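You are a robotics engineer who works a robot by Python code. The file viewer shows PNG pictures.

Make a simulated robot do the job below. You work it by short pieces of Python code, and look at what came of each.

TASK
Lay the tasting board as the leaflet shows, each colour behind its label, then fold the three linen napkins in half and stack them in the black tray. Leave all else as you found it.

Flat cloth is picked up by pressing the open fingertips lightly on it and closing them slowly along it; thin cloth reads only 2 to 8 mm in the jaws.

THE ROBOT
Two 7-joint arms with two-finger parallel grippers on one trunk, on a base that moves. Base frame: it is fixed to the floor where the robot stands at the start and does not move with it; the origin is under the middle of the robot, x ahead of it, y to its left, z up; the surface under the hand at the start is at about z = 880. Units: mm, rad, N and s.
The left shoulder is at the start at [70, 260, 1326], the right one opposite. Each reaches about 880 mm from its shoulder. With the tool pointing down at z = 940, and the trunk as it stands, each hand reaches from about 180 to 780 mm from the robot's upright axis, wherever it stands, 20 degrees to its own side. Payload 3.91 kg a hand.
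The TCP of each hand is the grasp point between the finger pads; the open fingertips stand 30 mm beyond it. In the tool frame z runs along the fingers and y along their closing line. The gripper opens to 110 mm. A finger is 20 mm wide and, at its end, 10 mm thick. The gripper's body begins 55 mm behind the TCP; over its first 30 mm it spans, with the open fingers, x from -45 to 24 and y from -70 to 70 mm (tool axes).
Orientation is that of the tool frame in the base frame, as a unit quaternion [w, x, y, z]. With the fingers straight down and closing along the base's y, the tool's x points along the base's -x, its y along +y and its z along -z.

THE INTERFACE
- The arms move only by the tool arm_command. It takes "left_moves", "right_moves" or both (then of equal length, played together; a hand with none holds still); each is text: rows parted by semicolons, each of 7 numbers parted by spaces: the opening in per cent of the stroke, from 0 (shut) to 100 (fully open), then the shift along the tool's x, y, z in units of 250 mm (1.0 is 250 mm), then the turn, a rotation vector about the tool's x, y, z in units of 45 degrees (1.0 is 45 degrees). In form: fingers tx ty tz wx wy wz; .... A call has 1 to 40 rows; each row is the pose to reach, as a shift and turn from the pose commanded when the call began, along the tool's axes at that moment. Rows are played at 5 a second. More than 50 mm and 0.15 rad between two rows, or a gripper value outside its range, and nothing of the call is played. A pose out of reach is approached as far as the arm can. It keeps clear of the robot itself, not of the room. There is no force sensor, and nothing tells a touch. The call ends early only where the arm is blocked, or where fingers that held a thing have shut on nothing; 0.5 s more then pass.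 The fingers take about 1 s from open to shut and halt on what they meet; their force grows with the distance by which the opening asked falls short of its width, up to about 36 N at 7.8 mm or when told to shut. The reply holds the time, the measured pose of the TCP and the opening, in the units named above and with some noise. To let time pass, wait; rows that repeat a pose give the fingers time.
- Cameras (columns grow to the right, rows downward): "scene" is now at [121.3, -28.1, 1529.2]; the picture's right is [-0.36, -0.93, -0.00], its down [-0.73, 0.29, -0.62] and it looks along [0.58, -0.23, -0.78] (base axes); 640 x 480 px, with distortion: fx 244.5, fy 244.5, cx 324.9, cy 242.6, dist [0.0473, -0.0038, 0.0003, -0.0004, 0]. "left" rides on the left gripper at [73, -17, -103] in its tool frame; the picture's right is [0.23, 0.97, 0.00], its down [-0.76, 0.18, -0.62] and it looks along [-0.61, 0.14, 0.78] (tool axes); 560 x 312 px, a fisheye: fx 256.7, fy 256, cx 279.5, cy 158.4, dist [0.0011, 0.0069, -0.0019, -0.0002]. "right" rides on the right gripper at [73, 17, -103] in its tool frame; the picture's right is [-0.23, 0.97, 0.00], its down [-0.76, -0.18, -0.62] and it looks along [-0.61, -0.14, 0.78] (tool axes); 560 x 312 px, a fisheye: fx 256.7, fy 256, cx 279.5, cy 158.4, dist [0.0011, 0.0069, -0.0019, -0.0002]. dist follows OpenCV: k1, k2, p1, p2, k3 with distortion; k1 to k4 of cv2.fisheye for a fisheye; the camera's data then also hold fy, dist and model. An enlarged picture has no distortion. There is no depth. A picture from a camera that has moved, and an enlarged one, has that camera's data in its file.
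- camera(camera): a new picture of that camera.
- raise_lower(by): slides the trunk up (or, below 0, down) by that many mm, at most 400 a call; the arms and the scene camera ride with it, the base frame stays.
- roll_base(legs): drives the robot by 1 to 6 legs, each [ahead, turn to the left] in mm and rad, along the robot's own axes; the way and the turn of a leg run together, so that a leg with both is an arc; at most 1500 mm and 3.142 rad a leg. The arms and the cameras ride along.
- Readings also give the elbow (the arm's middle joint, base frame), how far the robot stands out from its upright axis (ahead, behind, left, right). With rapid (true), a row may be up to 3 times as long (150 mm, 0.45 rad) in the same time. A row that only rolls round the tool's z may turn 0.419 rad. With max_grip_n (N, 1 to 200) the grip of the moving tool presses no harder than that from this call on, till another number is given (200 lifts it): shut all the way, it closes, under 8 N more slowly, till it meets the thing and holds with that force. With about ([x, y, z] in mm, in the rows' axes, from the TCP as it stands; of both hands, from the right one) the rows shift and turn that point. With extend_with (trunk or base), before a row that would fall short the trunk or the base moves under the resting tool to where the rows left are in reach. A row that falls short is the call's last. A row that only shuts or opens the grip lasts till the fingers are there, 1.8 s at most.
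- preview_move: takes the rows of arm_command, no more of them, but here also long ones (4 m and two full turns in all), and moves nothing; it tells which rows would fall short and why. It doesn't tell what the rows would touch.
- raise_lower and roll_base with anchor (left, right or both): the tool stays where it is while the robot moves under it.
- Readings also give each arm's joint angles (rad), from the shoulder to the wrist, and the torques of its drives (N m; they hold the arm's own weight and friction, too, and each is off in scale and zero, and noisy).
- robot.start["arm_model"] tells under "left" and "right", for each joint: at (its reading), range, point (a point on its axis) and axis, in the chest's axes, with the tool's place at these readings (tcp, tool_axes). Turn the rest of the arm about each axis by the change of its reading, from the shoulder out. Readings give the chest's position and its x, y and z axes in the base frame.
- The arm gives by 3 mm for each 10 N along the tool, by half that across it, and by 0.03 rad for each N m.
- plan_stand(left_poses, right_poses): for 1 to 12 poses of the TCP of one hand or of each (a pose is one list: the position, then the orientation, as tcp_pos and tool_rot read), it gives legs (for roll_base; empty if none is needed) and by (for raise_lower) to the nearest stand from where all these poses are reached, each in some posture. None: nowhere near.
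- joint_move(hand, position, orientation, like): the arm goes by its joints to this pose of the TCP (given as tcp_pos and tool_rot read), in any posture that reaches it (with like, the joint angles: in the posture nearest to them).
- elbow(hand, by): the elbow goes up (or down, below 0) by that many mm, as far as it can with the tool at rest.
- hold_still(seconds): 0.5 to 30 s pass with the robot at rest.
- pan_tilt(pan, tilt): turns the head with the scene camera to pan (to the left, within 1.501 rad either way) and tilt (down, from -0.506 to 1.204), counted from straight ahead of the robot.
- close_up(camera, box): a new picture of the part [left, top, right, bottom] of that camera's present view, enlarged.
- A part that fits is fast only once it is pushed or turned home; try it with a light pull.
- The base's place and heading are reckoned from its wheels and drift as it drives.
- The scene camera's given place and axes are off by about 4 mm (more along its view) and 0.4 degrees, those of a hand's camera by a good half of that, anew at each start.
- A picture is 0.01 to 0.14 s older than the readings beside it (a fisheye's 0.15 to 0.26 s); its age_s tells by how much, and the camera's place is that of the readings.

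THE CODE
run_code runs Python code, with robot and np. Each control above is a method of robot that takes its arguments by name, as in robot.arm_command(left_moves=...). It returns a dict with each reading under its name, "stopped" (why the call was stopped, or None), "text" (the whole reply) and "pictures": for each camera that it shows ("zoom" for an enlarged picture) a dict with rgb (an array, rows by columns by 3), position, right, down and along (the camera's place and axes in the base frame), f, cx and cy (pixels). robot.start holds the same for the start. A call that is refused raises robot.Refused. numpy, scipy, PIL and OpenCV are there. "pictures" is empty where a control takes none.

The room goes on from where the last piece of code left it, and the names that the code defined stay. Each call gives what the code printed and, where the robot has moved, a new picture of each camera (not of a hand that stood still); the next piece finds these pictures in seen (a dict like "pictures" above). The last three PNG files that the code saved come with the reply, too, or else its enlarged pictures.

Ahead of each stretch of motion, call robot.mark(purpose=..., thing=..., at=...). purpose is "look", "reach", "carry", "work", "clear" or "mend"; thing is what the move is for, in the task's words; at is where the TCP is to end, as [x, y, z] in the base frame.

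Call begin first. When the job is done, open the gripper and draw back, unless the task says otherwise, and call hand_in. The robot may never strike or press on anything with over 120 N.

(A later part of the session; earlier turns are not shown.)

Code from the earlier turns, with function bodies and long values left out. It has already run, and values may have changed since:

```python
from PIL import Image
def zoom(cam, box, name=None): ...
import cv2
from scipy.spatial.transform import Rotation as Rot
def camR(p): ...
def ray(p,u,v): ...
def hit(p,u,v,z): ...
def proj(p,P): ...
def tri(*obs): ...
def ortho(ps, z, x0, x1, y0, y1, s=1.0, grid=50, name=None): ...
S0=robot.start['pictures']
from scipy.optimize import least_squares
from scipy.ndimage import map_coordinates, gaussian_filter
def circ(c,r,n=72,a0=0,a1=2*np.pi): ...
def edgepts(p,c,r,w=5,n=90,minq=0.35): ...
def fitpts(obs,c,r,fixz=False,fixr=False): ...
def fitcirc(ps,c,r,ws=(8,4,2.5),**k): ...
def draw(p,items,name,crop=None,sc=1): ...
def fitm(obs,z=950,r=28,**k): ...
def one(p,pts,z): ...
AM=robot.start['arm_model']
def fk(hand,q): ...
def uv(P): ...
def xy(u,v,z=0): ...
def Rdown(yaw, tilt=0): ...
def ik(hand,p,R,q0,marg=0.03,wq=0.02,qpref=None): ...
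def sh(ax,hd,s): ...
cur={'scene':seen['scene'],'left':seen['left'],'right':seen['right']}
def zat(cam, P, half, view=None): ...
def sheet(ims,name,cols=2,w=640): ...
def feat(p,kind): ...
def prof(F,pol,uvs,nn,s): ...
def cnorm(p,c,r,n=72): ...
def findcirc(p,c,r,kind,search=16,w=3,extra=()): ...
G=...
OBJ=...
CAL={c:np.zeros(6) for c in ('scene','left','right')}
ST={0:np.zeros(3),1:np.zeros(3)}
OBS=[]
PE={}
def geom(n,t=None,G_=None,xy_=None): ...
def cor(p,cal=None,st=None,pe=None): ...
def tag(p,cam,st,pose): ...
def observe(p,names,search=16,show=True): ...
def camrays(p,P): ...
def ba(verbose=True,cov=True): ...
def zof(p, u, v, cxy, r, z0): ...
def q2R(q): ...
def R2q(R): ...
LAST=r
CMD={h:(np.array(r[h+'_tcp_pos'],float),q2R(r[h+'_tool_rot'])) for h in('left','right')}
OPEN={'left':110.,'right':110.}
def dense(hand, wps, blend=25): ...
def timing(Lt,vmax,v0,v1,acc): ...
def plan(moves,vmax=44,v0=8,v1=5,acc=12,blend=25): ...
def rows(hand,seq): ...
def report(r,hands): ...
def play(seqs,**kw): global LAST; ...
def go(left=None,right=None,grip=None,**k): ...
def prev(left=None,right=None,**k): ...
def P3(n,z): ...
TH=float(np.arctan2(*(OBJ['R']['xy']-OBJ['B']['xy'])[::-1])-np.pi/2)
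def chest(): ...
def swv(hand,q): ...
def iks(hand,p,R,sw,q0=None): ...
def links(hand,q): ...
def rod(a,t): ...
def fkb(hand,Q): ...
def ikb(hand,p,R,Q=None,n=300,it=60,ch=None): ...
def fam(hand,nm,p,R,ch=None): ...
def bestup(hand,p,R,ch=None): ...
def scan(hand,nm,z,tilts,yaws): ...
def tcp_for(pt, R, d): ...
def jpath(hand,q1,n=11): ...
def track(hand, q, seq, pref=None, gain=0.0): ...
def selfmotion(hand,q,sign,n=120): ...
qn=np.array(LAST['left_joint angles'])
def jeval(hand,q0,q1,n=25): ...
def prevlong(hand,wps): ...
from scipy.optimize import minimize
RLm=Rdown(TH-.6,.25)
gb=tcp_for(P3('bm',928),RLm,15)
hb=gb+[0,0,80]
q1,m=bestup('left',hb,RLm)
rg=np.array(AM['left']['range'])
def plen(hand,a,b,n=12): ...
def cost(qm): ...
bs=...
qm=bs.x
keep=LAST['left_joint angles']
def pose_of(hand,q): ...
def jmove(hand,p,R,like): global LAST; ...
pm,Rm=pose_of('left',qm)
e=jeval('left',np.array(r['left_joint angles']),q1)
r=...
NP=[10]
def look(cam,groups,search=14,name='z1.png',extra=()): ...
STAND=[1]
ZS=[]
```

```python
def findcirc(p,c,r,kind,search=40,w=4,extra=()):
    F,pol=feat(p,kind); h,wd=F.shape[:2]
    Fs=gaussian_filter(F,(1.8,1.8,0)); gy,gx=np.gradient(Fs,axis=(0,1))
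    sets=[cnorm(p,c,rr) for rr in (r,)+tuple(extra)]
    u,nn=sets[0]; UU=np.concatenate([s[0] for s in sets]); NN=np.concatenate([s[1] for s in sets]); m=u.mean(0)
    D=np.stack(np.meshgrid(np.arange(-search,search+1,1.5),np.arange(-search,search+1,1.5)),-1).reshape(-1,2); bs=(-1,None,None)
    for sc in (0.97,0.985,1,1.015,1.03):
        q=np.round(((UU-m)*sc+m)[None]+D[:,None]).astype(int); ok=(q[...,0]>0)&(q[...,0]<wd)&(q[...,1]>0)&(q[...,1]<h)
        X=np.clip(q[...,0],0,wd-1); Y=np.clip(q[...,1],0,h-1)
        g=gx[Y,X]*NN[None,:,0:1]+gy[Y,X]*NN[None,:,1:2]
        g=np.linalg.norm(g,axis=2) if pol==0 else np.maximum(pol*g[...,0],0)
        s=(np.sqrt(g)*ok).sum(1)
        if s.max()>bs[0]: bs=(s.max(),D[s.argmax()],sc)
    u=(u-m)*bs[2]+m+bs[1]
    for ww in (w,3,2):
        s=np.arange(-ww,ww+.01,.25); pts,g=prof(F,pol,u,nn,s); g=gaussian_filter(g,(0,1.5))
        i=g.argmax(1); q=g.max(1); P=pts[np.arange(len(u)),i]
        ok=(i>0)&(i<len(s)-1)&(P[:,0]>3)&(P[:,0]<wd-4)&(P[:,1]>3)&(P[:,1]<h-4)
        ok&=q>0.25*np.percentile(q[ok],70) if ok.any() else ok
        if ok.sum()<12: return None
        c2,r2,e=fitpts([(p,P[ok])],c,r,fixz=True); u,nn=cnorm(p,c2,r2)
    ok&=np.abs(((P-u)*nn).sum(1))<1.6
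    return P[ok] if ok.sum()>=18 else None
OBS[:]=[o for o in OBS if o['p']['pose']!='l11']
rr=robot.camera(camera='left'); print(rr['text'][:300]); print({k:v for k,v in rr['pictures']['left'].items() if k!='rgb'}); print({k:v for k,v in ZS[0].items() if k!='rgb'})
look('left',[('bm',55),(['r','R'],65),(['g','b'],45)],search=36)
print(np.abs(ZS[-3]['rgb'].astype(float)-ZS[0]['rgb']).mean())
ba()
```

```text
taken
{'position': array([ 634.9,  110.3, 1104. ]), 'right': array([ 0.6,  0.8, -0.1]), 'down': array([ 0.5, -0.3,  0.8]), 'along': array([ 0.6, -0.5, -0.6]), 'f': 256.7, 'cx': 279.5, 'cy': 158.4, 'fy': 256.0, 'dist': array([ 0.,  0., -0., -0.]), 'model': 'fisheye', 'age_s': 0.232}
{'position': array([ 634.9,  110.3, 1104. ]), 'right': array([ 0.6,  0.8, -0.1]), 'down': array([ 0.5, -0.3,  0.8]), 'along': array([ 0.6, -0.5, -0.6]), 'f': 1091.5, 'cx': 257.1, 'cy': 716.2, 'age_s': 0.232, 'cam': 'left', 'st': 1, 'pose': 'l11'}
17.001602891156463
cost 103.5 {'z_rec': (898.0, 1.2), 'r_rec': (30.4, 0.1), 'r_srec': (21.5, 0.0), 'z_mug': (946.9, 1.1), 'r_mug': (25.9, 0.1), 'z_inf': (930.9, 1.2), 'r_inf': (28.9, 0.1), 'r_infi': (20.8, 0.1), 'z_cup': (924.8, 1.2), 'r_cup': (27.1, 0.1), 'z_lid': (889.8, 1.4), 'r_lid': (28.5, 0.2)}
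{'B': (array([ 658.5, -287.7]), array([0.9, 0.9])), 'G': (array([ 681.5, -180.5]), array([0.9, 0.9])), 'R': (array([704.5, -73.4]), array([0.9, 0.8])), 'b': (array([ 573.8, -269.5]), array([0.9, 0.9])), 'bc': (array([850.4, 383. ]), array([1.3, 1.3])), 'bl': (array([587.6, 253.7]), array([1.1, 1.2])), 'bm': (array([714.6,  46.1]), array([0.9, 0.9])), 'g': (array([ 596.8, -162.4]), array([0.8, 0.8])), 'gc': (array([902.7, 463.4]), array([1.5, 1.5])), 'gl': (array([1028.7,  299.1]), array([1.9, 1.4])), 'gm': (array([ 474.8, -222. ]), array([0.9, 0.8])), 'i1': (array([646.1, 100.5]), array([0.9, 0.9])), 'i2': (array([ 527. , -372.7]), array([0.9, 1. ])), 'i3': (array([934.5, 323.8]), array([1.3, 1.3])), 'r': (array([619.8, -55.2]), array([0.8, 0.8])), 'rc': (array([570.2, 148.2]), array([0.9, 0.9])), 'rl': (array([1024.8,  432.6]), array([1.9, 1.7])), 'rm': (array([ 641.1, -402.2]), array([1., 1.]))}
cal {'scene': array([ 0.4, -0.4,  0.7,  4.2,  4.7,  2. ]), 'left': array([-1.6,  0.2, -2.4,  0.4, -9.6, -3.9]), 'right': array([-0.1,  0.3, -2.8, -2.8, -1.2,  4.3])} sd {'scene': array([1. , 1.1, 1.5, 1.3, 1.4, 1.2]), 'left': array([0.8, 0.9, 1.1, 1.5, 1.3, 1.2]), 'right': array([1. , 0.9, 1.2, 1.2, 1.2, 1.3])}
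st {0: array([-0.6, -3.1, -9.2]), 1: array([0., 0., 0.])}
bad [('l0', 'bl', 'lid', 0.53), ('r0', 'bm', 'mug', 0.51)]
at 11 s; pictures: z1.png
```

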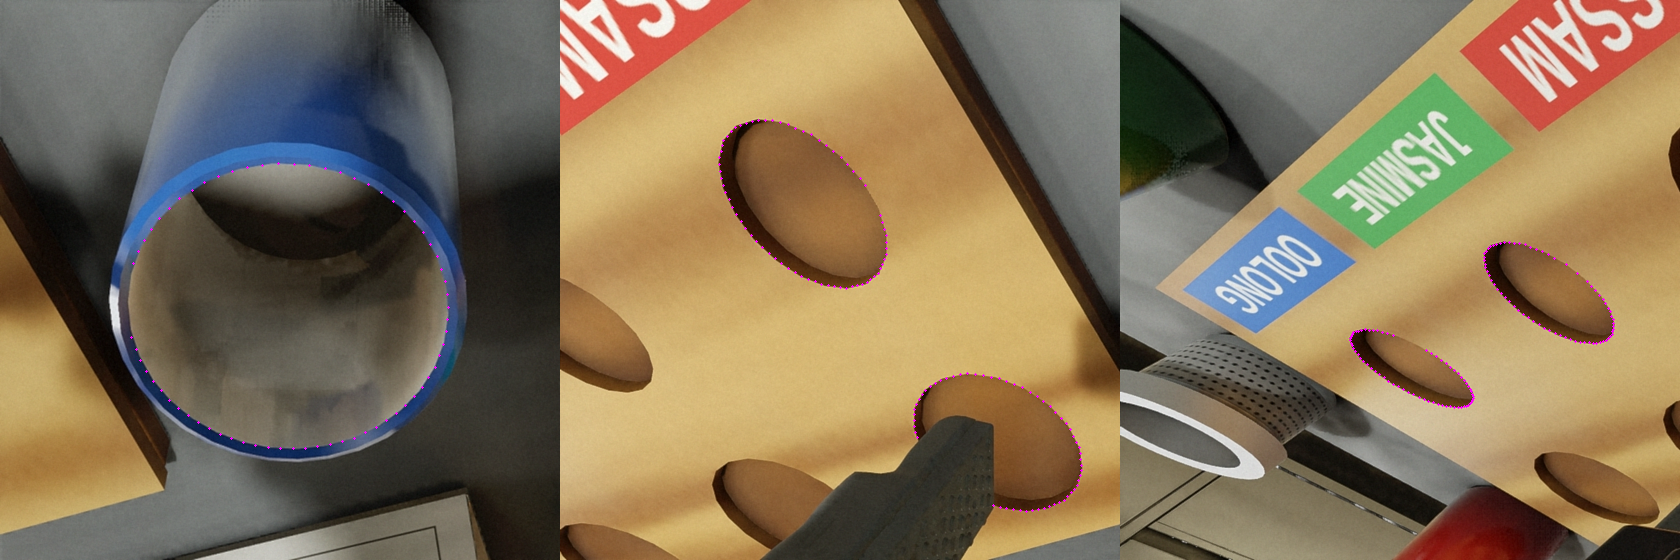

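```python
import inspect
def toolpose(hand,r=None):
    r=r or LAST; return np.array(r[hand+'_tcp_pos'],float),q2R(r[hand+'_tool_rot'])
CAMT={'left':(np.array([73,-17,-103.]),np.array([[0.23,0.97,0],[-0.76,0.18,-0.62],[-0.61,0.14,0.78]]).T),'right':(np.array([73,17,-103.]),np.array([[-0.23,0.97,0],[-0.76,-0.18,-0.62],[-0.61,-0.14,0.78]]).T)}
# mount in the tool frame from the told poses
np.set_printoptions(precision=3)
for h,lst in (('left',[(S0['left'],robot.start),(ZS[-1],LAST)]),('right',[(S0['right'],robot.start)])):
    for p,r_ in lst:
        t,R=toolpose(h,r_); print(h,R.T@(p['position']-t),(R.T@camR(p)).T.ravel())
np.set_printoptions(precision=1)
def fing(w,s): 
    y=s*w/2; return np.array([(x,y,30) for x in np.linspace(-10,10,9)]+[(x,y,z) for x in(-10,10) for z in np.arange(-20,30,2.5)]+[(10,y+s*d,30) for d in np.linspace(0,10,5)])
FL=[tag(zoom('left',b),'left',1,'l14') for b in([120,70,220,170],[335,105,435,205])]
t,R=toolpose('left'); ims=[draw(cor(p),[fing(110,s)@R.T+t],None) for p,s in zip(FL,(-1,1))]
FR=[tag(zoom('right',b),'right',1,'r1') for b in([125,105,225,205],[340,70,440,170])]
t,R=toolpose('right'); ims+=[draw(cor(p),[fing(110,s)@R.T+t],None) for p,s in zip(FR,(-1,1))]
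sheet(ims,'z1.png')
```

```text
left [  72.157  -16.868 -102.928] [ 0.228  0.974  0.003 -0.762  0.18  -0.622 -0.607  0.14   0.783]
left [  72.516  -16.246 -102.75 ] [ 0.226  0.974  0.001 -0.761  0.178 -0.624 -0.608  0.14   0.782]
right [  73.006   17.1   -102.854] [-0.228  0.974  0.001 -0.762 -0.177 -0.623 -0.607 -0.143  0.782]
at 11 s; pictures: z1.png
```

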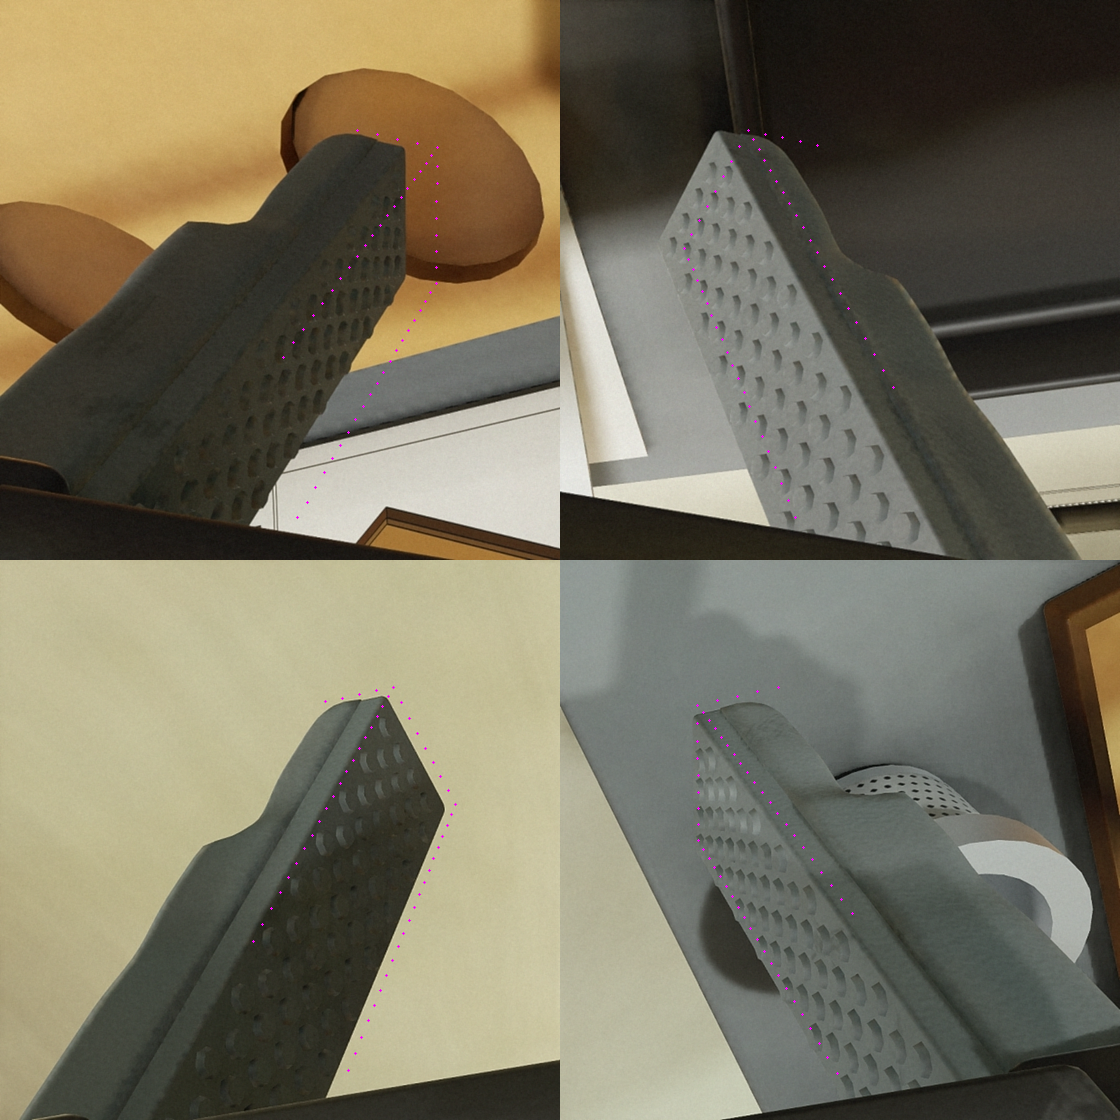

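```python
def mount(h):
    s=-1 if h=='left' else 1; M=np.array([[-s*.2275,.9738,0],[-.762,-s*.178,-.6227],[-.6064,-s*.1417,.7824]]).T
    u,_,v=np.linalg.svd(M); return np.array([72.8,s*16.9,-102.9]),u@v
FOB=[('left',FL[0],(403.5,147),10,-55),('left',FL[0],(406,272),-10,-55),('left',FL[1],(158,130),10,55),('left',FL[1],(100.5,238),-10,55),
     ('right',FR[0],(385.5,135),10,-55),('right',FR[0],(445.5,251),-10,-55),('right',FR[1],(134.5,155),10,55),('right',FR[1],(136,290),-10,55)]
G.update(f_hw=10.,f_z=30.,f_y=0.)
def fres(g,cal):
    out=[]
    for h,p,u,x,y in FOB:
        t,M=mount(h); pos=t+M@cal[h][:3]; R=M@Rot.from_rotvec(cal[h][3:]*1e-3).as_matrix()
        c=R.T@(np.array([np.sign(x)*g['f_hw'],y+np.sign(y)*g['f_y'],g['f_z']])-pos)
        out+=list((c[:2]/c[2]-(np.array(u)-[p['cx'],p['cy']])/p['f'])*c[2])
    return np.array(out)
def extra_res(g,xs,cal): return np.r_[fres(g,cal)/.25,(g['f_hw']-9.8)/.4,(g['f_z']-29.8)/.4,g['f_y']/.4]
print('no cal',fres(G,{h:np.zeros(6) for h in CAL}))
src=inspect.getsource(ba) if False else None
PRI={'scene':np.array([4,4,6,7,7,7.]),'hand':np.array([2.3,2.3,3.5,4.2,4.2,4.2])}; PSD={}
def ba(verbose=True):
    names=sorted({o['n'] for o in OBS}); gk=list(G); poses=sorted({o['p']['pose'] for o in OBS}); sts=[s for s in ST if s!=1]
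    for o in OBS:
        if 'D' not in o: o['D']=camrays(o['p'],o['P'])
    for k in poses: PE.setdefault(k,np.zeros(6))
    cams=list(CAL)
    x0=np.r_[[G[k] for k in gk],np.concatenate([OBJ[n]['xy'] for n in names]),np.concatenate([CAL[c] for c in cams]),np.concatenate([ST[s] for s in sts]),np.concatenate([PE[k] for k in poses])]
    def un(x):
        i=len(gk); g=dict(zip(gk,x[:i])); xs={n:x[i+2*j:i+2*j+2] for j,n in enumerate(names)}; i+=2*len(names)
        cal={c:x[i+6*j:i+6*j+6] for j,c in enumerate(cams)}; i+=18
        st={s:x[i+3*j:i+3*j+3] for j,s in enumerate(sts)}; st[1]=np.zeros(3); i+=3*len(sts)
        return g,xs,cal,st,{k:x[i+6*j:i+6*j+6] for j,k in enumerate(poses)}
    G0=dict(G); memo={}
    def res(x,parts=False):
        g,xs,cal,st,pe=un(x); out=[]; cache={}
        for o in OBS:
            p=o['p']
            if p['pose'] not in cache:
                key=(p['pose'],cal[p['cam']].tobytes(),st[p['st']].tobytes(),pe[p['pose']].tobytes())
                if key not in memo: q=cor(p,cal[p['cam']],st[p['st']],pe[p['pose']]); memo[key]=(q['position'],camR(q))
                cache[p['pose']]=memo[key]
            pos,R=cache[p['pose']]; c,r=geom(o['n'],o['t'],g,xs[o['n']])
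            D=o['D']@R.T; H=pos+D*((c[2]-pos[2])/D[:,2])[:,None]
            e=np.hypot(H[:,0]-c[0],H[:,1]-c[1])-r
            if parts: out.append(e); continue
            e=np.sign(e)*np.sqrt(2*0.09*(np.sqrt(1+e*e/0.09)-1))
            out.append(e/(0.6 if o['t']=='lid' else 0.25)*np.sqrt(6/max(len(e),30)))
        if parts: return out
        out.append([(g[k]-G0[k])/30 for k in gk])
        for c in cams: out.append(cal[c]/PRI['scene' if c=='scene' else 'hand'])
        for s in sts: out.append(st[s]/[10,10,20])
        for k in poses: out.append(pe[k]/np.array([.6,.6,.6,1.5,1.5,1.5])/PSD.get(k,1))
        out.append(extra_res(g,xs,cal)); return np.concatenate(out)
    s=least_squares(res,x0,x_scale=1.0,max_nfev=20); g,xs,cal,st,pe=un(s.x)
    G.update(g); CAL.update(cal); ST.update(st); PE.update(pe)
    for n in names: OBJ[n]['xy']=xs[n]
    sd=np.sqrt(np.diag(np.linalg.inv(s.jac.T@s.jac))); gs,xss,cs,_,_=un(sd)
    print('cost',round(s.cost,1),{k:(round(float(g[k]),1),round(float(gs[k]),1)) for k in gk if verbose or k[0]=='z'})
    print(' '.join('%s %s'%(n,xs[n]) for n in names)); print('cal',*['%s %s'%kv for kv in cal.items()])
    if verbose: print('st',st,'pe',*['%s %s'%kv for kv in pe.items()]); print('fing',fres(G,CAL))
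    print('bad',[(o['p']['pose'],o['n'],o['t'],round(float(np.sqrt(np.mean(e**2))),2)) for o,e in zip(OBS,res(s.x,True)) if np.sqrt(np.mean(e**2))>0.55])
ba()
```

```text
no cal [ 0.5 -0.1  0.2  1.8  1.5  0.   0.8  1.7 -0.  -0.7  0.4 -0.2  1.6 -1.
  1.5 -0.6]
cost 113.8 {'z_rec': (897.6, 0.9), 'r_rec': (30.5, 0.1), 'r_srec': (21.6, 0.0), 'z_mug': (946.8, 0.9), 'r_mug': (26.1, 0.1), 'z_inf': (930.7, 1.0), 'r_inf': (29.0, 0.1), 'r_infi': (20.9, 0.1), 'z_cup': (924.5, 1.0), 'r_cup': (27.3, 0.1), 'z_lid': (889.2, 1.3), 'r_lid': (28.6, 0.2), 'f_hw': (9.6, 0.1), 'f_z': (29.7, 0.4), 'f_y': (0.4, 0.3)}
B [ 660.5 -285.7] G [ 683.5 -178. ] R [706.4 -70.4] b [ 575.4 -267.6] bc [852.6 388.5] bl [588.6 258.2] bm [716.5  49.6] g [ 598.3 -159.9] gc [905.2 469.4] gl [1032.4  304.6] gm [ 475.7 -220. ] i1 [647.6 104.2] i2 [ 528.4 -371.2] i3 [937.2 329.1] r [621.3 -52.2] rc [571.1 152. ] rl [1028.3  438.9] rm [ 643.1 -400.7]
cal scene [-1.7 -0.5 -2.1  5.   3.3  1.3] left [ 2.4  1.4 -2.7 -0.5 -9.3 -4.8] right [ 1.  -0.3 -3.5 -3.2 -0.9  3. ]
st {0: array([ 0. , -3.4, -9.1]), 1: array([0., 0., 0.])} pe l0 [ 0.6 -0.5 -0.3  0.4 -1.3  1.8] l1 [ 0.7 -0.7 -0.2 -1.3 -1.1  1. ] l13 [-2.1  0.7 -0.6  0.7  4.2 -4.1] r0 [ 0.   0.3  0.4  0.5 -0.8 -0.8] r1 [ 0.8  0.1  0.6  0.3 -1.3 -0.7] s0 [-0.7  0.2  0.1  0.2  0.2 -0. ] s1 [ 0.3 -0.2 -0.   0.  -0.2 -0.1] s12 [ 0.4  0.2 -0.  -0.3 -0.2 -0. ]
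fing [ 0.2 -0.4  0.   0.3  0.1 -0.2 -0.1  0.5  0.   0.4  0.  -0.1 -0.1  0.2
 -0.1 -0.7]
bad []
at 11 s; pictures: none, as the robot has not moved
```

```python
old=zoom('left',[230,10,340,120])
r=robot.hold_still(seconds=0.5); LAST=r; report(r,['left'])
new=zoom('left',[230,10,340,120])
print(old['position'],new['position'],(camR(new)-camR(old)).ravel()*1e3)
for p in(old,new):
    tag(p,'left',1,'x'); q=cor(p); c,rr_=geom('bm'); P=findcirc(q,c,rr_,'in'); print(P.mean(0),fitpts([(q,P)],c,rr_,fixz=True),fitpts([(q,P)],c,rr_,fixr=True))
g1=cv2.cvtColor(old['rgb'],cv2.COLOR_RGB2GRAY).astype(np.float32); g2=cv2.cvtColor(new['rgb'],cv2.COLOR_RGB2GRAY).astype(np.float32); print(cv2.phaseCorrelate(g1,g2))
```

```text
left t 11.8 tcp [712.9, 52.4, 1022.3] err [ 0.   0.8 -0.2] mrad [0.5 1.1 0.4] w 110.0 elbow uv [ 191.2  752.9 1375. ] q [1.791, 0.75, -2.093, 2.128, -1.047, -0.271, 2.615]
[ 634.9  110.3 1104. ] [ 635.   110.2 1104.1] [ 0.7 -1.3  0.4 -0.3 -2.1  0.7  2.4  0.1 -0.1]
[292.7 346. ] (array([720.1,  48.8, 946.8]), np.float64(26.238057847615245), 0.040013265625219674) (array([719.5,  49.2, 947.9]), np.float64(26.06353392886157), 0.03964607858447877)
[290.6 348.9] (array([720.7,  48.3, 946.8]), np.float64(26.31665809753879), 0.03905365251819859) (array([719.9,  48.9, 948.4]), np.float64(26.06353392886157), 0.038523737167110994)
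((-2.1399581940373196, 3.129043194844485), 0.8411834250997614)
at 12 s; pictures: scene, 056_zoom.png, 058_zoom.png
```

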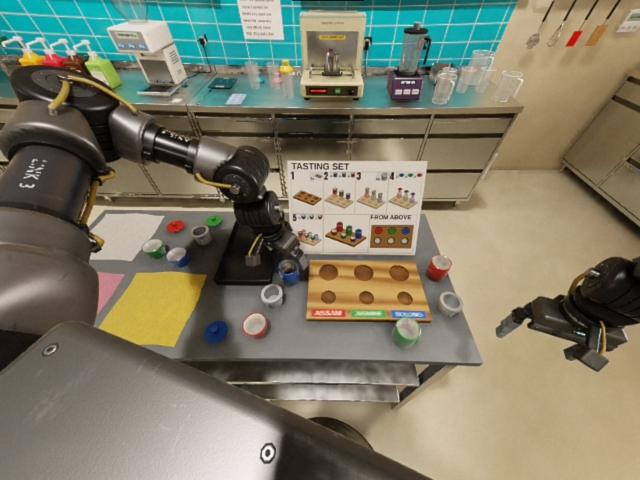

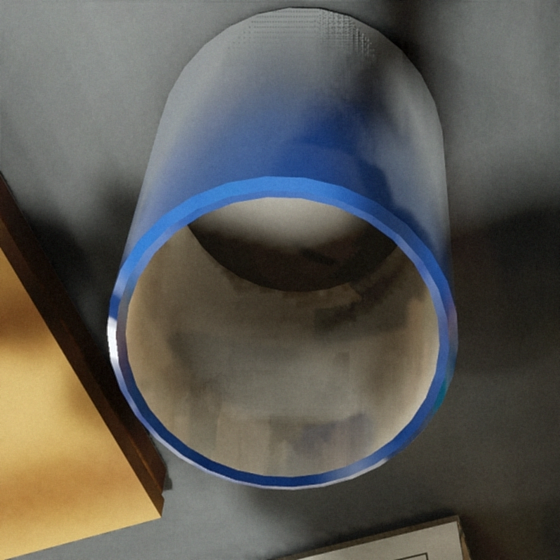

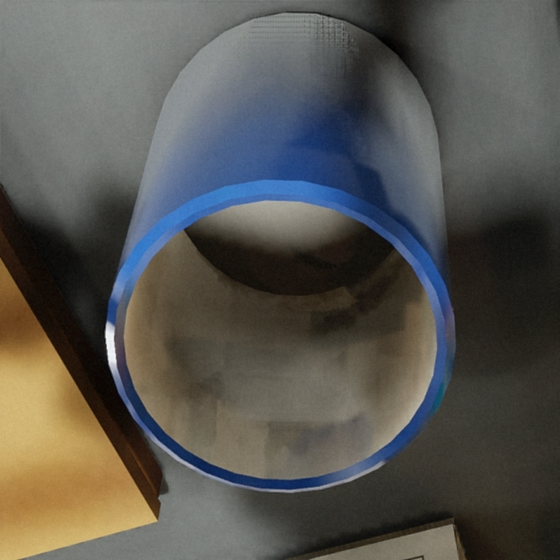

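```python
def mark(p,t,at): robot.mark(purpose=p,thing=t,at=[round(float(x),1) for x in at])
def grip(hand,w,N=None):
    return play({hand:[(CMD[hand][0],CMD[hand][1],w)]},**({'max_grip_n':N} if N else {}))
gb=tcp_for([719,48.8,G['z_mug']-15],RLm,15)
mark('reach','blue mug',gb)
go(left=[(gb+[0,0,40],None,84),(gb,None,80)],vmax=30)
grip('left',0,15)
H1=tag(zoom('left',[170,0,390,215]),'left',1,'h')
```

```text
left t 13.4 tcp [716.8, 52.2, 946.0] err [ 0.4  0.7 -0.4] mrad [0.5 1.1 0.4] w 79.0 elbow uv [ 197.1  744.  1321. ] q [1.609, 0.728, -2.129, 2.0, -0.913, -0.387, 2.48]
left t 15.2 tcp [716.7, 51.7, 946.1] err [ 0.3  0.2 -0.3] mrad [0.5 1.1 0.4] w 57.7 elbow uv [ 198.1  744.2 1321. ] q [1.609, 0.726, -2.128, 1.998, -0.915, -0.386, 2.482]
at 15 s; pictures: scene, left, 062_zoom.png
```

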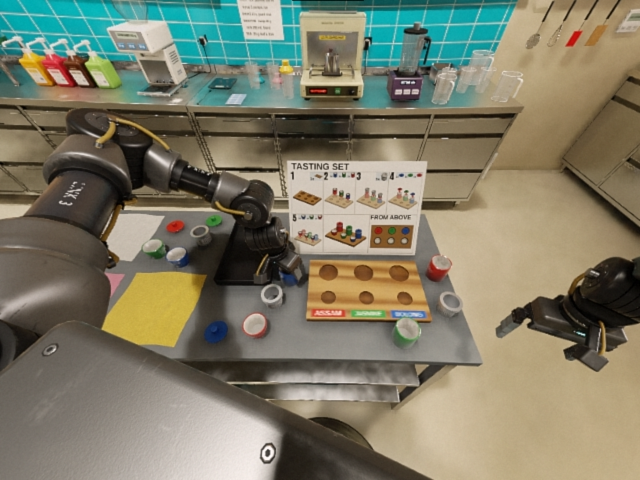

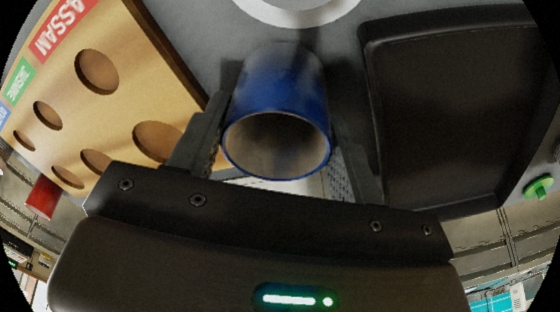

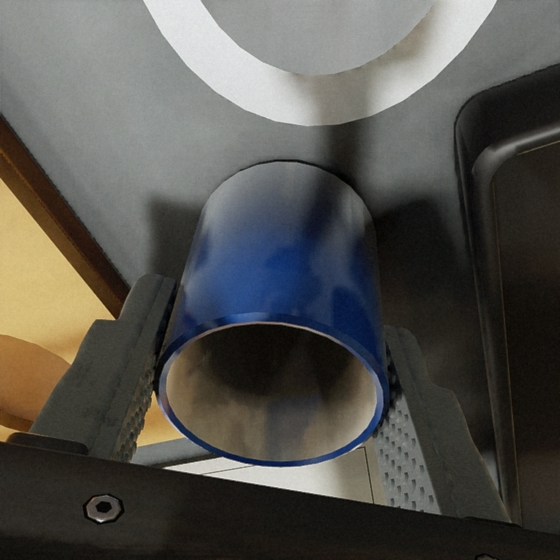

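```python
def virt(p,hand):
    t,M=mount(hand); P,R=CMD[hand]; c=CAL[hand]; pos=P+R@(t+M@c[:3]); Rr=R@M@Rot.from_rotvec(c[3:]*1e-3).as_matrix()
    q=dict(p); q.update(position=pos,right=Rr[:,0],down=Rr[:,1],along=Rr[:,2]); return q
def zbox(hand,P,half):
    u=proj(virt(cur[hand],hand),P).mean(0); b=[max(0,u[0]-half),max(0,u[1]-half),min(560,u[0]+half),min(312,u[1]+half)]
    return virt(zoom(hand,[int(x) for x in b]),hand)
def meas(q,c,r,kind,search=36,im=None,extra=(),**k):
    P=findcirc(q,np.array(c,float),r,kind,search,extra=extra)
    if P is None: print('  not found'); return None
    if im is not None:
        for u in P: cv2.circle(im,(int(round(u[0])),int(round(u[1]))),1,(255,0,255),-1)
    a=fitpts([(q,P)],np.array(c,float),r,fixr=True); b=fitpts([(q,P)],np.array(c,float),r,fixr=True,fixz=True)
    print('  n',len(P),'free z',a[0],round(a[2],2),'fixed z',b[0],round(b[2],2),'guess',np.array(c)); return a[0],b[0]
def totool(hand,P): return CMD[hand][1].T@(np.array(P)-CMD[hand][0])
def fromtool(hand,o): return CMD[hand][0]+CMD[hand][1]@o
q=virt(H1,'left'); im=q['rgb'].copy()
a,b=meas(q,[719,48.8,G['z_mug']],G['r_mug'],'in',im=im); print(totool('left',a),totool('left',b))
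HOLD={'left':totool('left',(a+b)/2)}; print(HOLD)
Image.fromarray(im).save('z1.png')
RLB=Rdown(TH-.8,.25); zseat=G['z_mug']+9.3
pB=P3('B',zseat)-RLB@HOLD['left']; p0=CMD['left'][0]
wp=[(p0+[0,0,45],),(pB+[0,0,45],RLB),(pB+[0,0,14],)]
prevlong('left',wp+[(pB,),(pB+[0,0,70],)])
```

```text
n 54 free z [716.   50.7 950.2] 0.09 fixed z [718.8  49.4 946.8] 0.69 guess [719.   48.8 946.8]
[-1.2 -0.9 -3.7] [-3.2  0.3  0.3]
{'left': array([-2.2, -0.3, -1.7])}
every row is in reach
at 15 s; pictures: scene, z1.png
```

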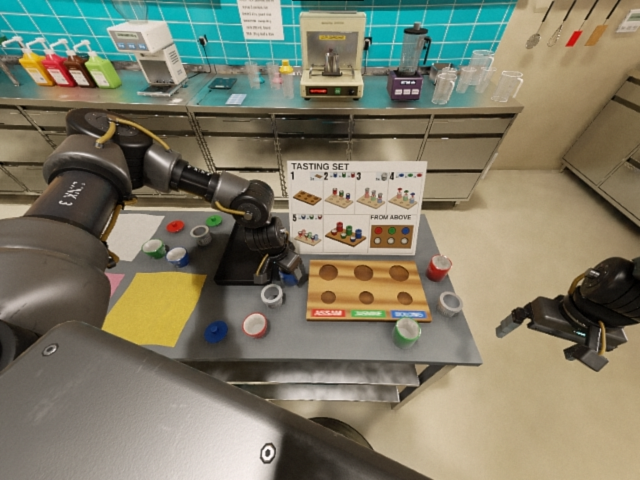

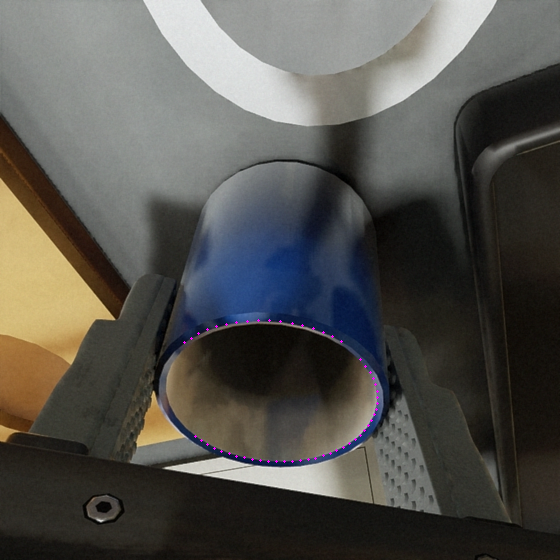

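```python
mark('carry','blue mug',pB)
pick_z=CMD['left'][0][2]; pB[2]=pick_z+9.3
go(left=[(p0+[0,0,45],),(pB+[0,0,45],RLB),(pB+[0,0,14],)])
H2=virt(zoom('left',[180,0,380,200]),'left')
ims=[draw(H2,[(P3('B',G['z_rec']),G['r_rec']),(fromtool('left',HOLD['left']),29),(fromtool('left',HOLD['left'])-[0,0,65],29)],None)]
H3=virt(zoom('left',[225,5,335,115]),'left'); ims.append(H3['rgb'])
sheet(ims,'z1.png')
```

```text
left t 18.3 tcp [660.2, -284.5, 969.7] err [ 0.4 -0.5  0. ] mrad [ 3.4  0.8 -0.5] w 57.5 elbow uv [ 158.7  423.1 1313. ] q [1.574, -0.15, -2.032, 1.073, -0.991, 0.035, 2.398]
at 18 s; pictures: scene, left, z1.png
```

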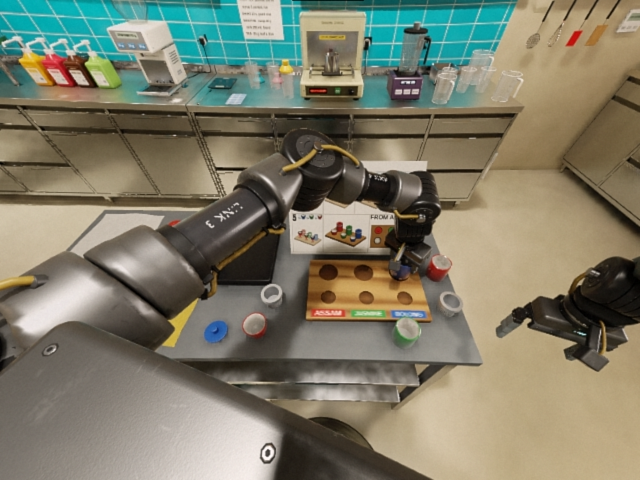

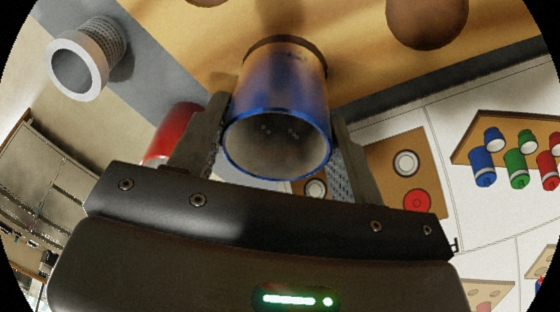

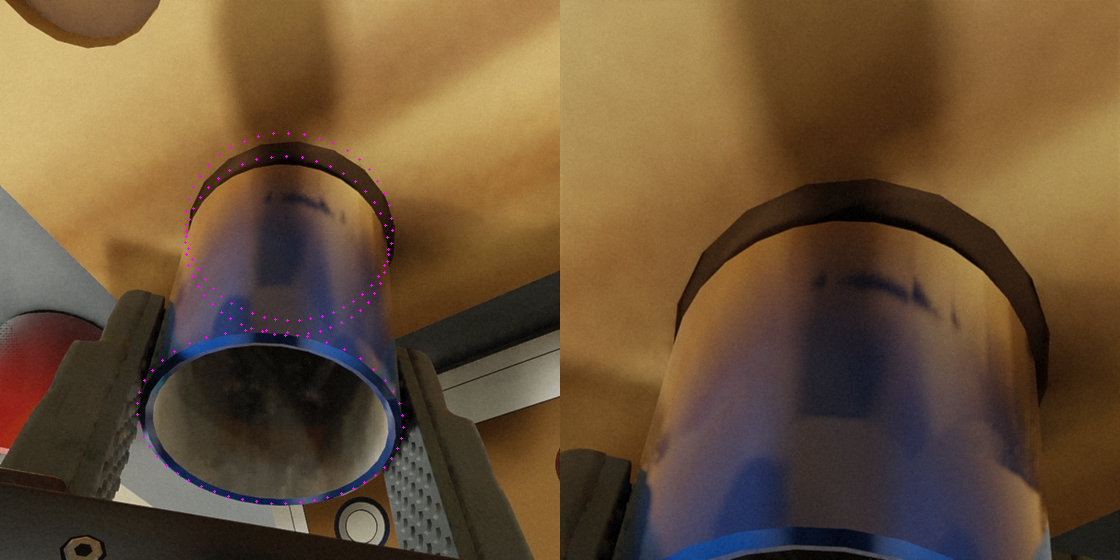

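```python
rec=np.array([(118,307),(143,253),(187,210),(247,184),(314,179),(381,195),(436,230),(473,279),(489,337),(486,393)],float)
ft=np.array([(145,282),(210,236),(295,221),(370,231),(440,276),(473,335)],float)
im=H3['rgb'].copy()
for z in(897.6,900,902):
    a=fitpts([(H3,rec)],P3('B',z),30.8,fixz=True); b=fitpts([(H3,ft)],P3('B',z+8),29,fixz=True,fixr=True); print(z,a,b,'diff',(a[0]-b[0])[:2])
print('rim'); meas(H2,fromtool('left',HOLD['left']),G['r_mug'],'in')
print('G'); q=zbox('left',P3('G',898),55); meas(q,P3('G',G['z_rec']),G['r_rec'],'rec')
print('i2'); q=zbox('left',P3('i2',930),55); meas(q,P3('i2',G['z_inf']),G['r_inf'],'any',extra=(G['r_infi'],))
```

```text
897.6 (array([ 663. , -286.7,  897.6]), np.float64(30.943496413703738), 0.029159903921307517) (array([ 662.7, -286.5,  905.6]), 29, 0.08916260919104779) diff [ 0.3 -0.2]
900 (array([ 661.9, -285.5,  900. ]), np.float64(30.46854481542269), 0.028732744999306448) (array([ 661.9, -285.8,  908. ]), 29, 0.15811248756344476) diff [0.1 0.3]
902 (array([ 661.1, -284.5,  902. ]), np.float64(30.072756209814003), 0.028376557401948332) (array([ 661.3, -285.1,  910. ]), 29, 0.18456938092410446) diff [-0.2  0.6]
rim
  n 51 free z [ 660.  -285.2  972.8] 0.16 fixed z [ 661.1 -286.3  971.8] 0.1 guess [ 660.5 -285.7  971.8]
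G
  n 57 free z [ 685.  -179.5  898.2] 0.09 fixed z [ 685.4 -179.4  897.6] 0.12 guess [ 683.5 -178.   897.6]
i2
  n 59 free z [ 530.7 -371.   931.7] 0.16 fixed z [ 530.3 -372.3  930.7] 0.19 guess [ 528.4 -371.2  930.7]
at 18 s; pictures: 070_zoom.png, 071_zoom.png
```

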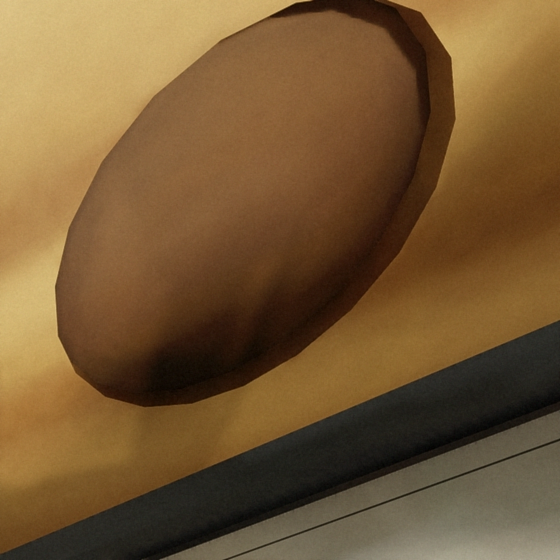

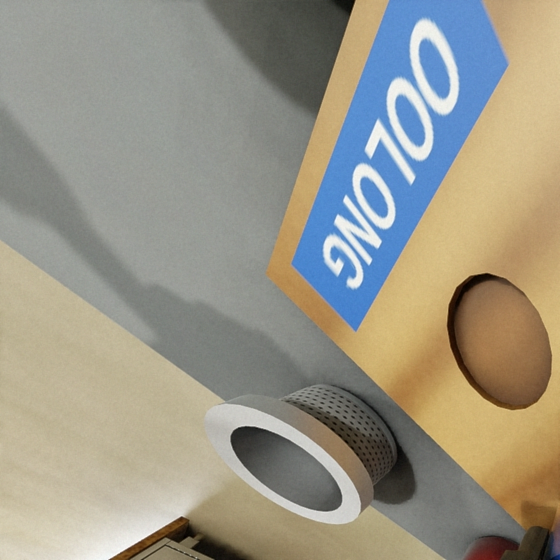

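```python
t0_=LAST['left_joint torques']
pB=CMD['left'][0]+[1.2,-.7,-16]
go(left=[(pB+[0,0,10],),(pB,)],vmax=8,v0=5,v1=3,blend=3)
print(t0_,LAST['left_joint torques'])
H3=virt(zoom('left',[225,5,335,115]),'left'); S=zat('scene',P3('B',920),30)
print('rim'); meas(virt(zoom('left',[180,0,380,200]),'left'),fromtool('left',HOLD['left']),G['r_mug'],'in')
sheet([H3['rgb'],S['rgb']],'z1.png')
```

```text
left t 19.3 tcp [661.2, -284.3, 958.6] err [0.2 0.4 4.9] mrad [ 3.  -3.5  1.7] w 57.5 elbow uv [ 156.3  420.5 1303. ] q [1.548, -0.159, -2.042, 1.04, -0.979, 0.028, 2.379]
[23.63, -0.36, 8.22, -2.79, 0.4, -0.53, 0.42] [19.05, -1.57, 5.96, -1.77, 0.16, -0.09, 0.39]
rim
  n 53 free z [ 661.3 -285.9  956.8] 0.16 fixed z [ 662.4 -287.   955.8] 0.12 guess [ 661.7 -286.4  955.8]
at 19 s; pictures: scene, left, z1.png
```

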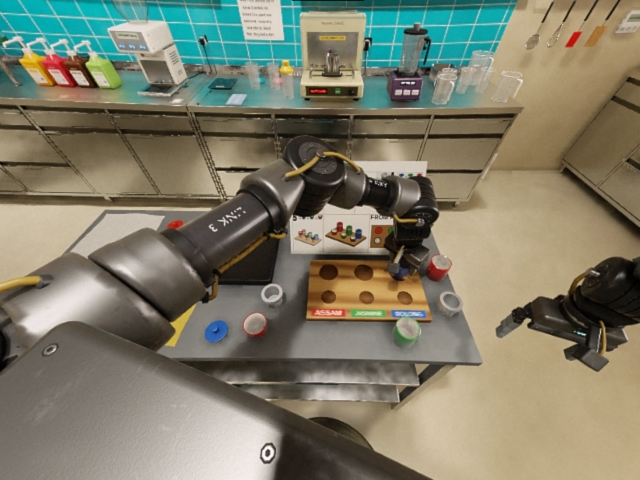

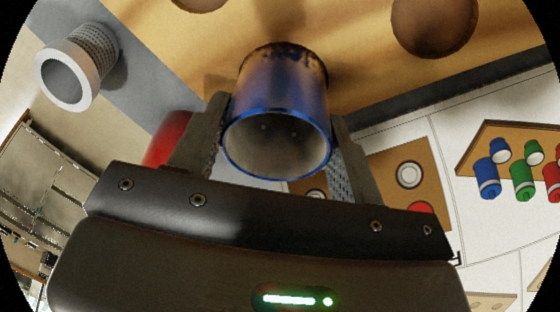

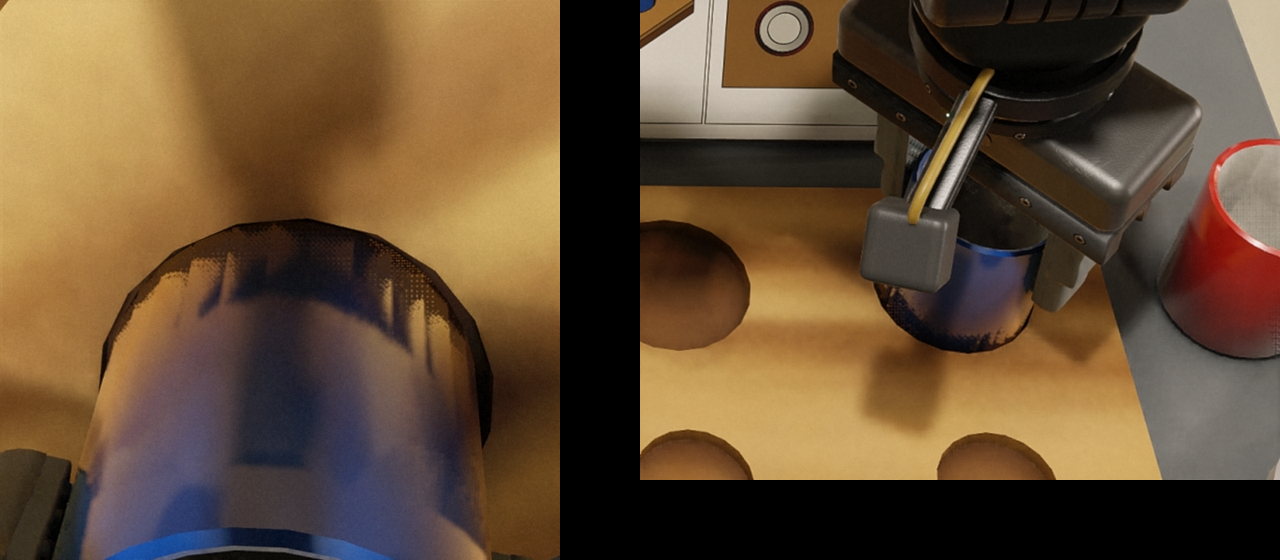

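```python
def release(hand,w,keep=0.5):
    p,R=CMD[hand]; e=LAST[hand+'_tcp_pos'][2]-p[2]; p=p+[0,0,max(0,e-keep)]
    return play({hand:[(p,R,OPEN[hand]),(p,R,w)]})
RRm=Rdown(TH+.6,.25); gg=tcp_for(P3('gm',G['z_mug']-15),RRm,15); hg=gg+[0,0,75]
RLi=Rdown(TH-.05,0); hi3=P3('i3',G['z_inf']+21+55)
pB=CMD['left'][0]+[0,0,4.4]
wl=[(pB+[0,0,75],),(xy(265,480,1045),Rdown(TH-.5,.12)),(hi3,RLi,80)]
wr=[(CMD['right'][0]+1e-3,),(hg,RRm,84)]
mark('clear','blue mug',pB+[0,0,75])
release('left',80)
prev(left=wl,right=wr)
```

```text
left t 20.1 tcp [661.2, -284.8, 957.5] err [ 0.2 -0.1 -0.6] mrad [ 5.7 -2.7  1.8] w 79.7 elbow uv [ 157.   421.7 1303. ] q [1.548, -0.157, -2.04, 1.047, -0.979, 0.024, 2.382]
20 rows: every row is in reach
at 20 s; pictures: scene, left
```

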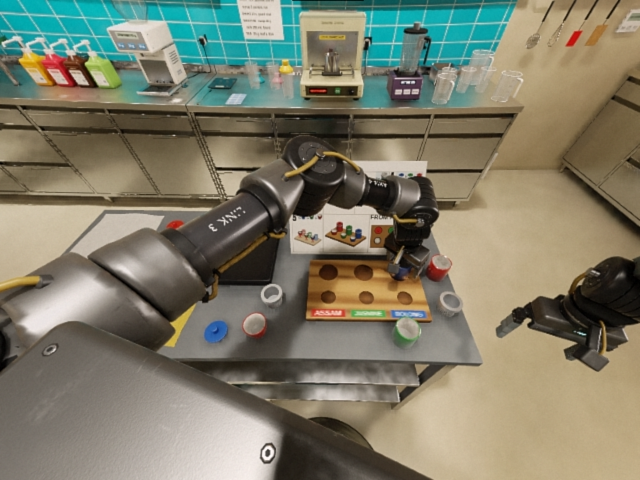

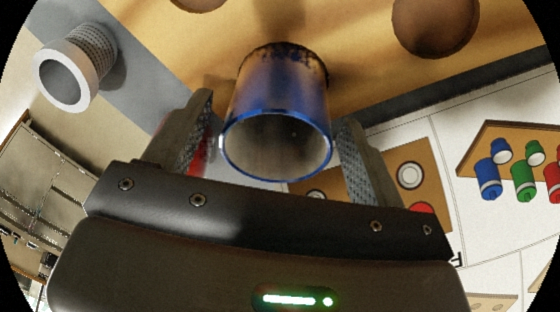

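```python
mark('reach','green mug',hg)
go(left=wl,right=wr)
OBJ['bm2']=dict(t='mug',xy=OBJ['B']['xy'].copy(),zk='z_seat'); G['z_seat']=G['z_mug']+11
a=look('right',[('gm',55),(['g','b'],50),(['bm2'],40)],search=36,name=None)
b=look('left',[('i3',60),('gl',40),('rl',40)],search=40,name=None)
sheet(a+b,'z1.png',cols=3)
look('scene',[(['bm2','B'],35)],search=24,name='z2.png') if False else None
NP[0]+=1; p=tag(zoom('scene',[345,240,445,315]),'scene',1,'s%d'%NP[0]); Image.fromarray(observe(p,['bm2','G','g','b'],20)).save('z2.png')
PSD.update({k:np.array([1.3,1.3,1.3,2.2,2.2,2.2]) for k in {o['p']['pose'] for o in OBS} if k[0]!='s'})
ba()
```

```text
left t 24.7 tcp [937.5, 329.8, 1006.8] err [0.3 0.7 0.1] mrad [-4.   0.5  0.1] w 79.7 elbow uv [ 161.6  820.3 1343. ] q [1.723, 0.944, -2.232, 0.962, -1.162, 0.375, 1.925]
right t 24.7 tcp [472.3, -220.6, 1021.5] err [0.  0.8 0.1] mrad [-0.5  2.7 -4. ] w 85.0 elbow uv [ -19.5  -76.7 1342. ] q [1.639, 0.328, -1.854, 2.192, -1.162, -0.29, 2.447]
none gm mug
none g srec
none b srec
none bm2 mug
none gl lid
cost 104.5 {'z_rec': (897.1, 1.0), 'r_rec': (30.5, 0.1), 'r_srec': (21.6, 0.0), 'z_mug': (946.3, 1.0), 'r_mug': (26.1, 0.1), 'z_inf': (930.3, 1.0), 'r_inf': (29.1, 0.1), 'r_infi': (20.9, 0.0), 'z_cup': (924.2, 1.1), 'r_cup': (27.3, 0.1), 'z_lid': (889.3, 1.3), 'r_lid': (28.7, 0.1), 'f_hw': (9.5, 0.1), 'f_z': (29.8, 0.4), 'f_y': (0.2, 0.3), 'z_seat': (959.8, 2.7)}
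B [ 660.9 -285.9] G [ 683.8 -178.2] R [706.7 -70.4] b [ 575.6 -267.9] bc [852.5 389.1] bl [588.2 258. ] bm [716.7  49.7] bm2 [ 659.3 -285.6] g [ 598.6 -160.1] gc [905.1 470.1] gl [1032.   305.1] gm [ 475.8 -220.3] i1 [647.5 104.3] i2 [ 528.6 -371.6] i3 [937.5 329.8] r [621.5 -52.4] rc [570.9 152. ] rl [1027.7  439.4] rm [ 643.5 -401.1]
cal scene [-1.  -0.5 -2.1  5.1  2.3  0.7] left [ 2.1  1.2 -2.1 -1.  -7.2 -4. ] right [ 0.9 -0.3 -2.7 -2.  -0.6  0.9]
st {0: array([-0.5, -3.7, -9.4]), 1: array([0., 0., 0.])} pe l0 [ 0.6 -0.5  0.1 -0.2 -2.2  3. ] l1 [ 0.4 -0.5  0.  -3.2 -2.1  1.6] l13 [-1.6  1.1 -0.3 -0.1  8.2 -4.9] l15 [-0.2 -0.4 -1.  -1.7  2.9 -1.9] r0 [ 0.1  0.3  0.4  0.9 -3.  -1.7] r1 [ 0.6 -0.1  0.7  0.1 -3.2 -1.9] s0 [-0.4  0.1  0.   0.1  0.2  0.2] s1 [ 0.1 -0.1  0.   0.  -0.2 -0.2] s12 [ 0.3  0.2  0.  -0.2  0.  -0.1] s16 [ 0.1 -0.  -0.   0.1 -0.2 -0. ]
fing [ 0.2 -0.4 -0.   0.3  0.1 -0.3 -0.1  0.5  0.   0.3 -0.  -0.2  0.   0.3
 -0.1 -0.6]
bad [('l0', 'bl', 'lid', 0.57), ('l15', 'rl', 'lid', 1.08)]
at 25 s; pictures: scene, right, left, z1.png, z2.png
```

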